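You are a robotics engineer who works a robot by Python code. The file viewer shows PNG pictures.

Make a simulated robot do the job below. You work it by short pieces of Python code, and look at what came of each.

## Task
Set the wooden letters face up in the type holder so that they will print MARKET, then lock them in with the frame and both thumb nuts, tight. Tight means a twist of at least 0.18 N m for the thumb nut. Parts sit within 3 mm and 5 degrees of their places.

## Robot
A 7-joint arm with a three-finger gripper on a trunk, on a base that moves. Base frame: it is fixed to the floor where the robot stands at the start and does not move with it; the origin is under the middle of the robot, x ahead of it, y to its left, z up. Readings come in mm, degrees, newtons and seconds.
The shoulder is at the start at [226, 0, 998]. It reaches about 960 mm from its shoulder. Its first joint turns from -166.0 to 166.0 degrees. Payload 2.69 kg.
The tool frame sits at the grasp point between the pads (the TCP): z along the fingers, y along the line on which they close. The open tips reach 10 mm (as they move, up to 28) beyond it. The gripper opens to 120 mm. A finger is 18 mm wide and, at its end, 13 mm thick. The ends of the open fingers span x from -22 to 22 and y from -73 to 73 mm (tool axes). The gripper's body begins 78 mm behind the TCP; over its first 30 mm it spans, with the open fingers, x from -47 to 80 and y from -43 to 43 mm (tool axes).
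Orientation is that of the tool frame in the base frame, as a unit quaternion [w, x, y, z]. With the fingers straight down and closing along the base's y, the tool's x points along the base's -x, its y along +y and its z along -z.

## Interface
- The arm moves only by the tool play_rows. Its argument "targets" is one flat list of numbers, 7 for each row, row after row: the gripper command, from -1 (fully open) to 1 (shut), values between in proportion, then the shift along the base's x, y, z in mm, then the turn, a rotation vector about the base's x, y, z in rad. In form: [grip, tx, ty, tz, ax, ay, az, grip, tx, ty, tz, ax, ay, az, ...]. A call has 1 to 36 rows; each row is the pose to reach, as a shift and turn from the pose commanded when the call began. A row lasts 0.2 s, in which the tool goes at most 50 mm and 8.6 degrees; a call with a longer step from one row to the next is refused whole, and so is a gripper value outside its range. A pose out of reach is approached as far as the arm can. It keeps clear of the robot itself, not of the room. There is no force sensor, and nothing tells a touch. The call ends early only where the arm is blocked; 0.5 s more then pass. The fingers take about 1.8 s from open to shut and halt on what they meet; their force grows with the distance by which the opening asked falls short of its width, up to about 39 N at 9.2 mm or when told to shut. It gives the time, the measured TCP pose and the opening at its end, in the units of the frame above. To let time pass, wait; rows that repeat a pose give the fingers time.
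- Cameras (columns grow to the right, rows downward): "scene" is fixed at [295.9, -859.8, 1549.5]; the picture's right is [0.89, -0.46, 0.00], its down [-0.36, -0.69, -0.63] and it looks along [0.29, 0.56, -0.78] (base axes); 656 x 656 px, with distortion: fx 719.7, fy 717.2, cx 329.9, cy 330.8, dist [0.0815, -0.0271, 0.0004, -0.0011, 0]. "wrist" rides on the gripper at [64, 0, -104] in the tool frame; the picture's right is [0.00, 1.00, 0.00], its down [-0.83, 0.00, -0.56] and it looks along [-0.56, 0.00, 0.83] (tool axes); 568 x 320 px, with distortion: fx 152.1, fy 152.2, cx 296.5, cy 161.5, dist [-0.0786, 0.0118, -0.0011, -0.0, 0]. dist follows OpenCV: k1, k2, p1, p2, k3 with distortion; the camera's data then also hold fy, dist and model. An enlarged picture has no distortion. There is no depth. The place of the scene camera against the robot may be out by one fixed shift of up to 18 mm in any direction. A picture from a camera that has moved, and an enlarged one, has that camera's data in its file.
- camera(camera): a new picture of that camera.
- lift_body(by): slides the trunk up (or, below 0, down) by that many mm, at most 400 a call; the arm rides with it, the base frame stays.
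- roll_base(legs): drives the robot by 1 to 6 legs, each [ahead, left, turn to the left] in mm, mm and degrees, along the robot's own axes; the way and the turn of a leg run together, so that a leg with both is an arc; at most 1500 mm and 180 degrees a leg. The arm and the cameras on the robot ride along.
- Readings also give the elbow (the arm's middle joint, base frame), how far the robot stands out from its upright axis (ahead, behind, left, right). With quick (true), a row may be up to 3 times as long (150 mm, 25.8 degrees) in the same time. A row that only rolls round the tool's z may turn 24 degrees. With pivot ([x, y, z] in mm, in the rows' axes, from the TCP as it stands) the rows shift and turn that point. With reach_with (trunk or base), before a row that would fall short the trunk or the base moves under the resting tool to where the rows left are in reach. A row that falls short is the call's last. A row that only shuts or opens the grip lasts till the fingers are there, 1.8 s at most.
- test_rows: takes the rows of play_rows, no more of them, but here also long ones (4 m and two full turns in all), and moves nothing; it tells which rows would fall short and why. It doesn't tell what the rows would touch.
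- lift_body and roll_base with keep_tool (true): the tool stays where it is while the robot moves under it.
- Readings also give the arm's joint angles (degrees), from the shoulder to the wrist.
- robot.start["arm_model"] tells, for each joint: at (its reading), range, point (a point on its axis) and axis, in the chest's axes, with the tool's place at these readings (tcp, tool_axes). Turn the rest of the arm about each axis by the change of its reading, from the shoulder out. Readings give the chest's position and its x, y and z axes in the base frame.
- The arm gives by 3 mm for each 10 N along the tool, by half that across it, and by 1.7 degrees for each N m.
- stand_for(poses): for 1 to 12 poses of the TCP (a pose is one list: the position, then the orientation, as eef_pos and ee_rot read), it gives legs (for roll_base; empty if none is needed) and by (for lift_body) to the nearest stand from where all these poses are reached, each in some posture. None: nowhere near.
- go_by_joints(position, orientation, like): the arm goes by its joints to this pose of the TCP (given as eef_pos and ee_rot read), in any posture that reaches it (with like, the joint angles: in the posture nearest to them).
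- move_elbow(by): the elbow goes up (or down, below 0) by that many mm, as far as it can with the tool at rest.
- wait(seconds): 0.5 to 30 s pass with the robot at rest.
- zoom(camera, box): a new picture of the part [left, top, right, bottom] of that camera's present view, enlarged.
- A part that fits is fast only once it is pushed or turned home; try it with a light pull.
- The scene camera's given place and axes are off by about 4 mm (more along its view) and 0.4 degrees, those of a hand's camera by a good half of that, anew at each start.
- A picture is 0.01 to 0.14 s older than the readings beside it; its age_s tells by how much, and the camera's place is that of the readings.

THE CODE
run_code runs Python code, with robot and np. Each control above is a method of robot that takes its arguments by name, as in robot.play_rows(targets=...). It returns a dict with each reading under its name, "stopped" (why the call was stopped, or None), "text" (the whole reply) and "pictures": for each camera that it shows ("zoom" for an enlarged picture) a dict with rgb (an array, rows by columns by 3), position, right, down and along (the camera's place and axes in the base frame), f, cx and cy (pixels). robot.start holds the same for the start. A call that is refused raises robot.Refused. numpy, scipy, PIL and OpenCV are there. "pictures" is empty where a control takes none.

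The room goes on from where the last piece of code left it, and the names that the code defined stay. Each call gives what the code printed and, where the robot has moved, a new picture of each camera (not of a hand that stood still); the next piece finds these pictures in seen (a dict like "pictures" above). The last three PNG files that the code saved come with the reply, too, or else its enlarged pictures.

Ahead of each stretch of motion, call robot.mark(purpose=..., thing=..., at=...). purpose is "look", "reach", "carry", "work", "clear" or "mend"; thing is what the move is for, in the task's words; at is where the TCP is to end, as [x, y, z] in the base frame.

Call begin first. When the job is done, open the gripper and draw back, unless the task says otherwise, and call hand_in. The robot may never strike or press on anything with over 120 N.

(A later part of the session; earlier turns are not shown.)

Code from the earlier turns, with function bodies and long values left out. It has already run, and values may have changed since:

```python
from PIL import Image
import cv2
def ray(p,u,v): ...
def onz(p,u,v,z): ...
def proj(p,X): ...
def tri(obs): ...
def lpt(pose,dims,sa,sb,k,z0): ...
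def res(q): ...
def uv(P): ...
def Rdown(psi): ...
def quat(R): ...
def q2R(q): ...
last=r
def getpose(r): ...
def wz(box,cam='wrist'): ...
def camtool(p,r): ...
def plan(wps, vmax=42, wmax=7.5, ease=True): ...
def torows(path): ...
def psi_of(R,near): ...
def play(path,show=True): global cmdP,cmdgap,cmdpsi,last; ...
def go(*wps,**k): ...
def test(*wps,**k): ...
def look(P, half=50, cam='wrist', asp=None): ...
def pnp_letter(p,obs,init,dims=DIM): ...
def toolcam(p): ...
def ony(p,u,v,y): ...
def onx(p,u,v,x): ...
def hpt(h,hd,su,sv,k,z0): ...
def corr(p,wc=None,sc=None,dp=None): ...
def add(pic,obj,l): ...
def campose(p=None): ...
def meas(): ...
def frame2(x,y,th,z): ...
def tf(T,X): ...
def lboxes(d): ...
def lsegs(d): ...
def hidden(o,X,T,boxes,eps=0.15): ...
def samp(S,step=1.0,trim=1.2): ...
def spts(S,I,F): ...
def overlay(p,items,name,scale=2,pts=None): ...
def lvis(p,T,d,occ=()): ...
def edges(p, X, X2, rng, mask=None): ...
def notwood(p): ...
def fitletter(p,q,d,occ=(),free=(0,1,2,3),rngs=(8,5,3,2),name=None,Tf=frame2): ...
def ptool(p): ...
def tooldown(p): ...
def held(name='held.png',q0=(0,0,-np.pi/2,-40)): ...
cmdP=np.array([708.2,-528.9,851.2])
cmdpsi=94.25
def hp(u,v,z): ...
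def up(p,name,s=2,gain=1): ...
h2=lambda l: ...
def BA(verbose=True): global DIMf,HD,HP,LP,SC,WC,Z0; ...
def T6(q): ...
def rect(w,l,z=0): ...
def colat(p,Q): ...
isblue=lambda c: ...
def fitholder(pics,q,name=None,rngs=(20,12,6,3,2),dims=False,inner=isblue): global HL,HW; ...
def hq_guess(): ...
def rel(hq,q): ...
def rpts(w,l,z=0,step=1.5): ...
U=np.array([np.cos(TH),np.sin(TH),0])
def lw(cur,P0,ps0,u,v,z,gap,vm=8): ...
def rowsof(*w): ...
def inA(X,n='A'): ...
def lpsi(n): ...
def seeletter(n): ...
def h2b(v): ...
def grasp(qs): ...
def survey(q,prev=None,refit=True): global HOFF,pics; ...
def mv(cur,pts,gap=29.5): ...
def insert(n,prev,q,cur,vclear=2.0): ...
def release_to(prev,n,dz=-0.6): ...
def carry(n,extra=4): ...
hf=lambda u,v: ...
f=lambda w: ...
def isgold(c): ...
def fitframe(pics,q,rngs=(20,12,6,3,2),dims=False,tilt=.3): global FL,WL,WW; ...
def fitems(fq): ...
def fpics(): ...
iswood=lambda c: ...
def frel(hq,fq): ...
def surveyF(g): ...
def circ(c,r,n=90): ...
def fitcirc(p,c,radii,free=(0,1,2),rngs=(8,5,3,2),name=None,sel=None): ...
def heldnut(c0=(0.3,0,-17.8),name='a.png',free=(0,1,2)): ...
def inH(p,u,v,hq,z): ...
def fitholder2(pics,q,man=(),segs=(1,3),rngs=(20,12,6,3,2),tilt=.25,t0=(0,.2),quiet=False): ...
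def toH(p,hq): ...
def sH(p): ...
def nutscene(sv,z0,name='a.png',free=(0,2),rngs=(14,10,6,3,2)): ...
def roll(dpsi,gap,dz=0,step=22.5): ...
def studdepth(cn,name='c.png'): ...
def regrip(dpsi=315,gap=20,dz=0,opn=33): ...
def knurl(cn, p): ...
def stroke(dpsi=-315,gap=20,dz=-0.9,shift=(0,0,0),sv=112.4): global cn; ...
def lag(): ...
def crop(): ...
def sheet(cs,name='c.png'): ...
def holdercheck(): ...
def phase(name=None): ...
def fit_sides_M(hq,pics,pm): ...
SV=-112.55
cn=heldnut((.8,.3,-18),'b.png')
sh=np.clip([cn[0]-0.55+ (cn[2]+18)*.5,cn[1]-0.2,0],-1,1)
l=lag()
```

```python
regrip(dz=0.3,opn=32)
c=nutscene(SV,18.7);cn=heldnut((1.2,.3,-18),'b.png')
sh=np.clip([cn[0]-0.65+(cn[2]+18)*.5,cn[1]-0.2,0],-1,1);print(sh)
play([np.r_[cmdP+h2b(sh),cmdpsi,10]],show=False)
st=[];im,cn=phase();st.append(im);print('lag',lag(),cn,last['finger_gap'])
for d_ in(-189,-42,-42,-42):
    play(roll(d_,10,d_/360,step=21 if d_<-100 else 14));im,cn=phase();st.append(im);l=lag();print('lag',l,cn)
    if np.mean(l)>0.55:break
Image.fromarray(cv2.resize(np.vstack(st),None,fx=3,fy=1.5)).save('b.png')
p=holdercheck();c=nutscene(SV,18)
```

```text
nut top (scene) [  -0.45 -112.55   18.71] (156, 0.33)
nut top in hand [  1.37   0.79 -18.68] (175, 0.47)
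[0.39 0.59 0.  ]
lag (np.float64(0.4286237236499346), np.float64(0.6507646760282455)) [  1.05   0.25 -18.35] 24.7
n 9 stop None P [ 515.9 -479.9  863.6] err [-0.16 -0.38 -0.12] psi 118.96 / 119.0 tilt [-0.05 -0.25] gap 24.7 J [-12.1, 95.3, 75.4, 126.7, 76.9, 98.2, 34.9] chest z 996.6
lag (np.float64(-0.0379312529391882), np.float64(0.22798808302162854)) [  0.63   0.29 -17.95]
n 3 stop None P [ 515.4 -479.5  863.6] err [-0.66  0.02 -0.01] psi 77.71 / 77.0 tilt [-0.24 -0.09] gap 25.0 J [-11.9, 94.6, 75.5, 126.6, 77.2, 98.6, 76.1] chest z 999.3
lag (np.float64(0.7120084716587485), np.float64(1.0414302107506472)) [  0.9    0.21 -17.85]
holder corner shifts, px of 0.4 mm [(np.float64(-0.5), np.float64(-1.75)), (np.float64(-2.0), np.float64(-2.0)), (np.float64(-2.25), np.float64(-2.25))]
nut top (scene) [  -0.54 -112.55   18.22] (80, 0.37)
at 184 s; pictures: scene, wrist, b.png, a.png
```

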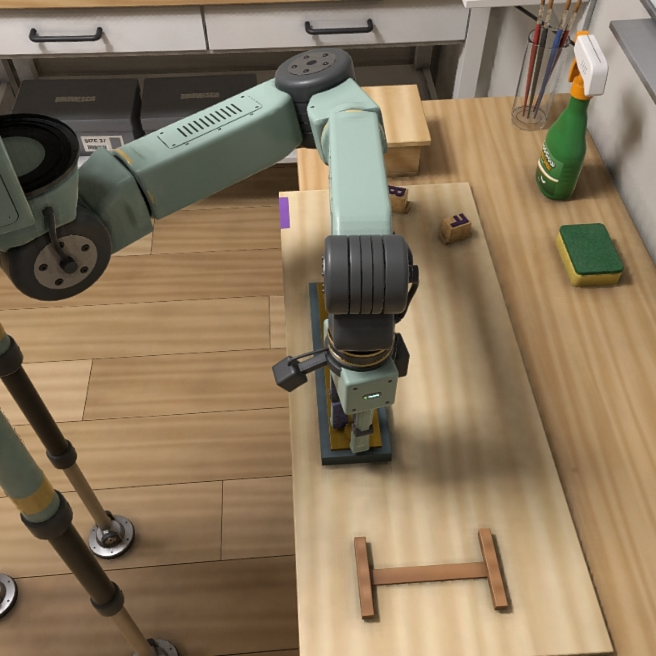

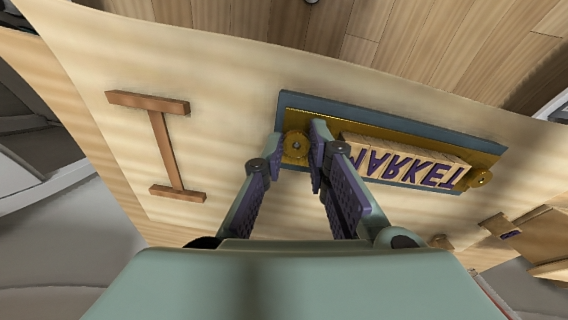

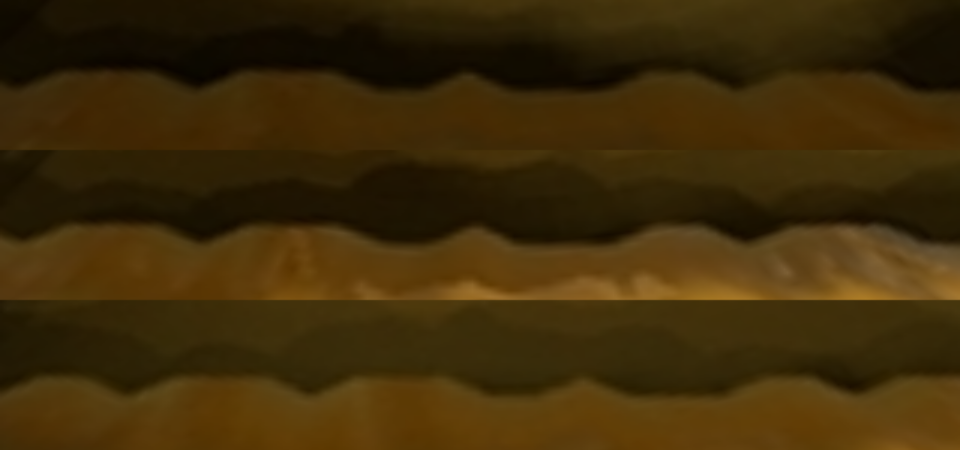

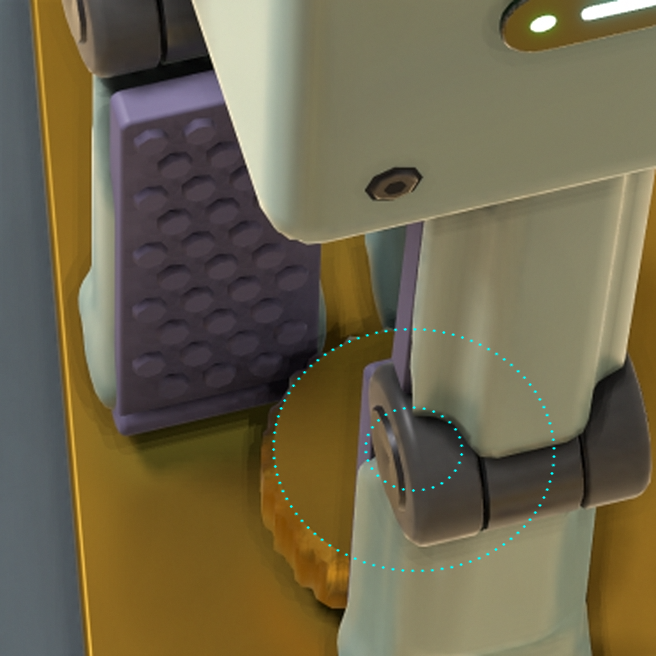

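```python
play(roll(-15,10,0,step=7.5));im,cn=phase();st.append(im);print('lag',lag(),cn)
Image.fromarray(cv2.resize(np.vstack(st[-2:]),None,fx=3,fy=1.5)).save('b.png')
p=holdercheck()
```

```text
n 2 stop None P [ 515.9 -479.7  863.5] err [-0.16 -0.18 -0.11] psi 62.71 / 62.0 tilt [-0.17 -0.2 ] gap 24.8 J [-12.6, 97.3, 76.2, 126.6, 75.7, 96.3, 91.7] chest z 996.0
lag (np.float64(0.7055233337119375), np.float64(0.9123146899469461)) [  0.25   0.36 -17.86]
holder corner shifts, px of 0.4 mm [(np.float64(-0.5), np.float64(-1.75)), (np.float64(-2.0), np.float64(-2.0)), (np.float64(-2.25), np.float64(-2.25))]
at 185 s; pictures: scene, wrist, b.png
```

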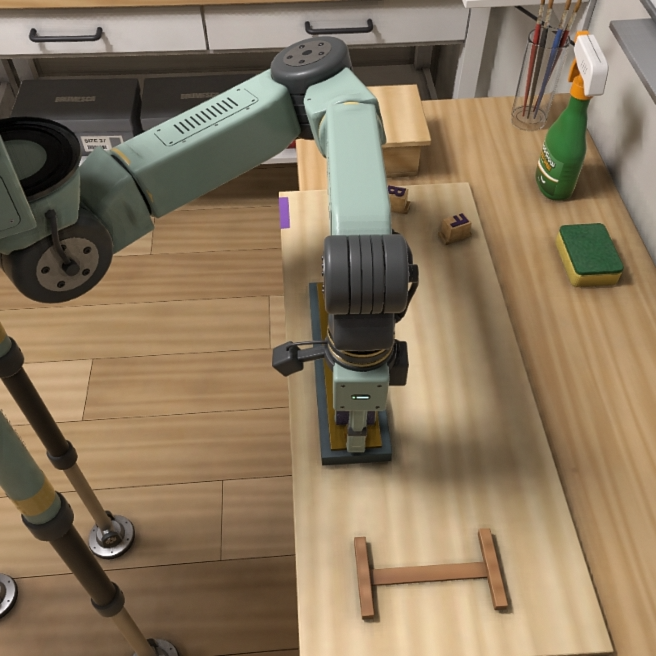

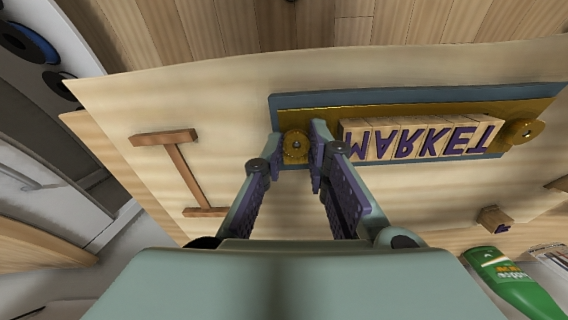

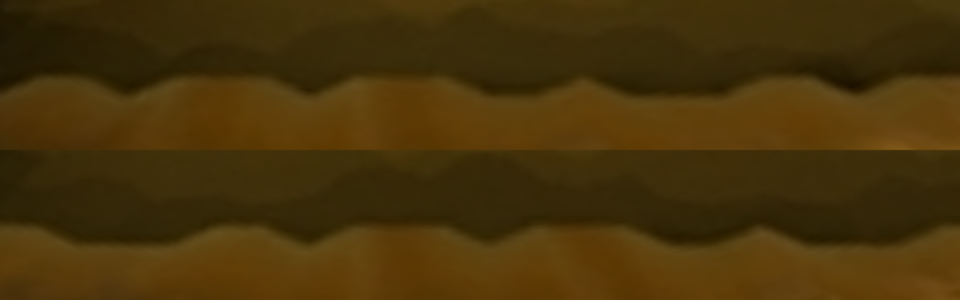

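```python
end=hp(-120,-60,990);robot.mark(purpose='clear',thing='thumb nut',at=list(end))
P=cmdP.copy();ps=cmdpsi
play(rowsof((P,ps,32),(P+[0,0,12],ps,32),(P+[0,0,36],ps,36)),show=False)
go((cmdP+[0,0,35]-U*12,ps,60),(end,ps,120))
p=holdercheck();up(p,'a.png',1,1.1)
up(look(hp(0,-100,840),35,'scene'),'b.png',1,1.2)
up(look(hp(0,100,840),35,'scene'),'c.png',1,1.2)
```

```text
n 6 stop None P [ 427.1 -385.2  989.5] err [ 1.33 -0.05 -0.5 ] psi 61.98 / 62.0 tilt [0.14 0.08] gap 119.9 J [-22.4, 108.4, 49.8, 136.4, 47.8, 101.3, 83.0] chest z 995.9
holder corner shifts, px of 0.4 mm [(np.float64(-0.5), np.float64(-1.75)), (np.float64(-2.0), np.float64(-2.0)), (np.float64(-2.25), np.float64(-2.0))]
at 188 s; pictures: scene, wrist, a.png, b.png, c.png
```

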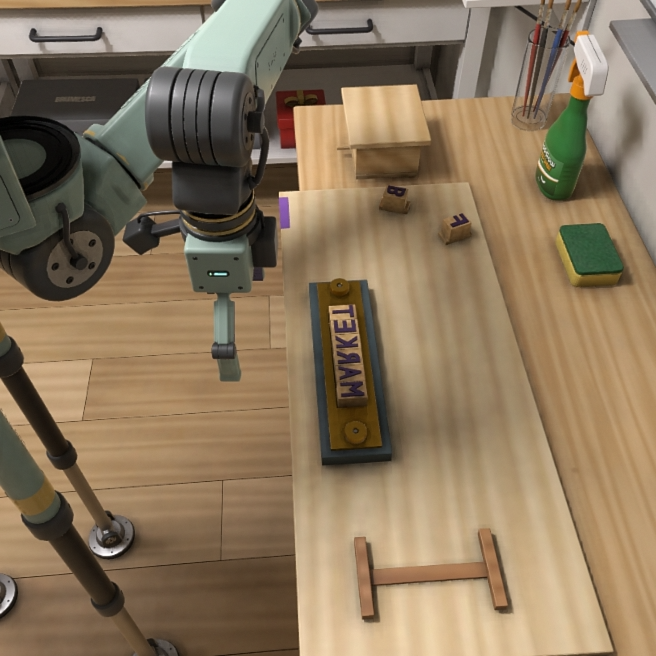

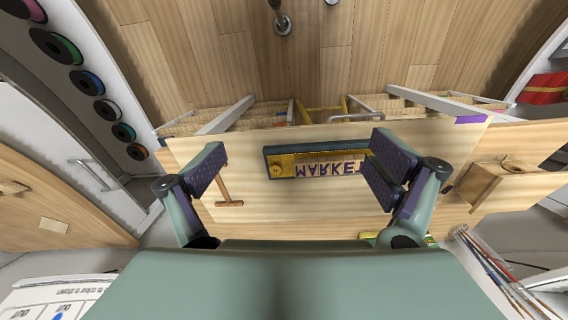

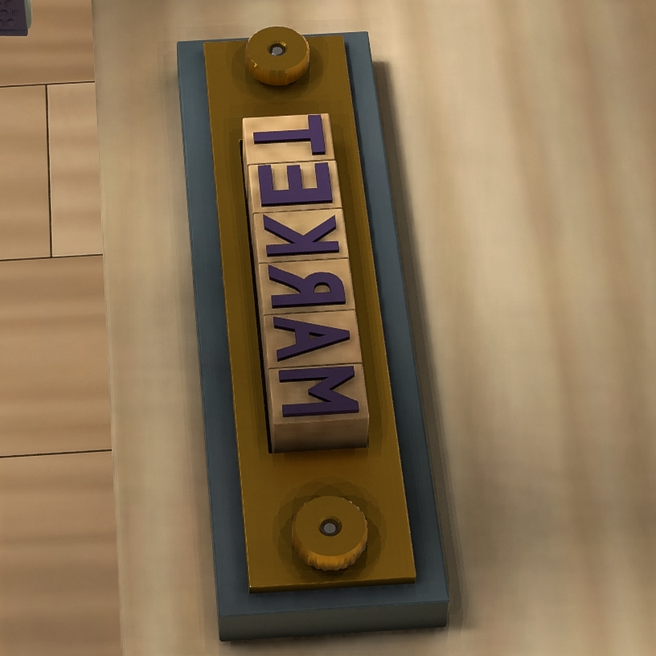

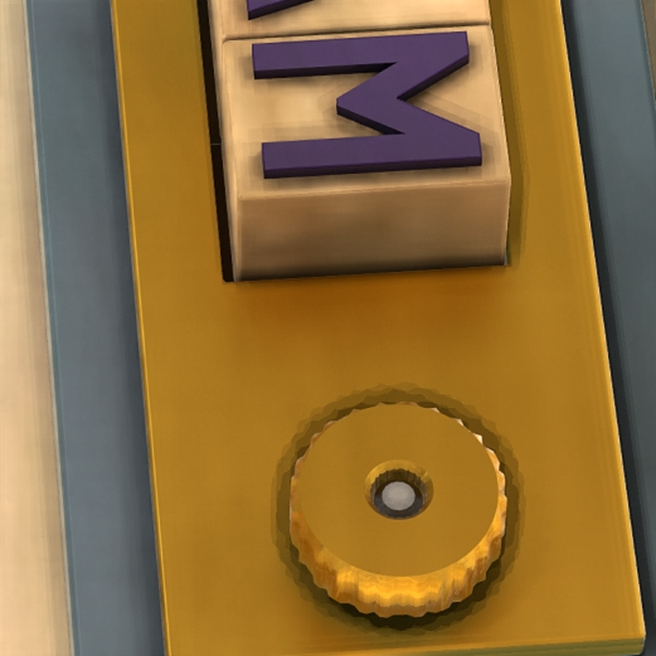

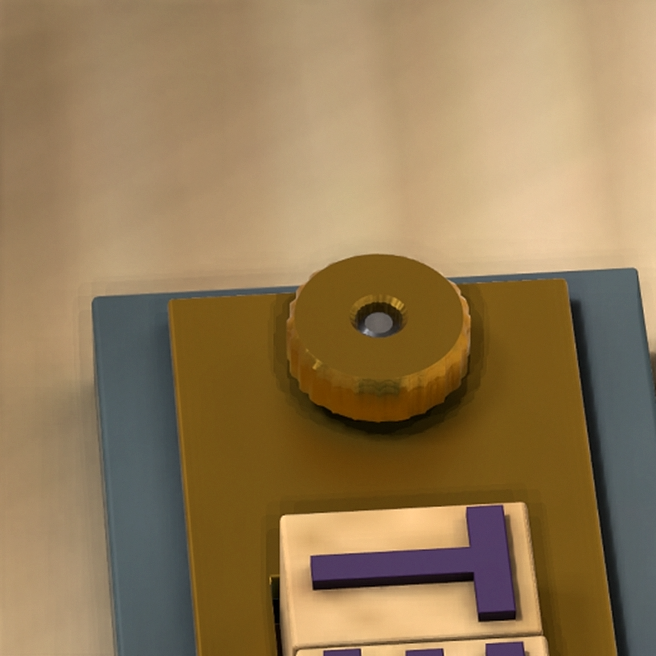

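```python
p=sH(wz([255,270,455,470],'scene'))
vv,uu=np.meshgrid(np.arange(-90,90,.2),np.arange(30,-30,-.2))   # -v on the left: the mirror of the view from above
Q=proj(p,np.c_[uu.ravel(),vv.ravel(),np.full(uu.size,24.)]).reshape(*uu.shape,2).astype(np.float32)
Image.fromarray(cv2.remap(p['rgb'],Q[...,0],Q[...,1],cv2.INTER_CUBIC)).save('print.png')
```

```text
at 188 s; pictures: print.png
```

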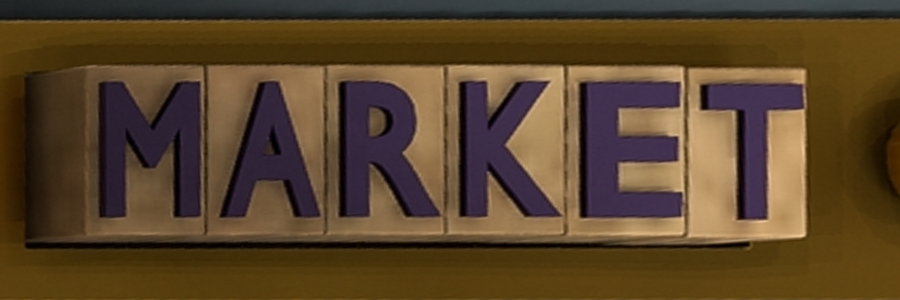

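Request:
hand_in()

```text
Handed in.
```

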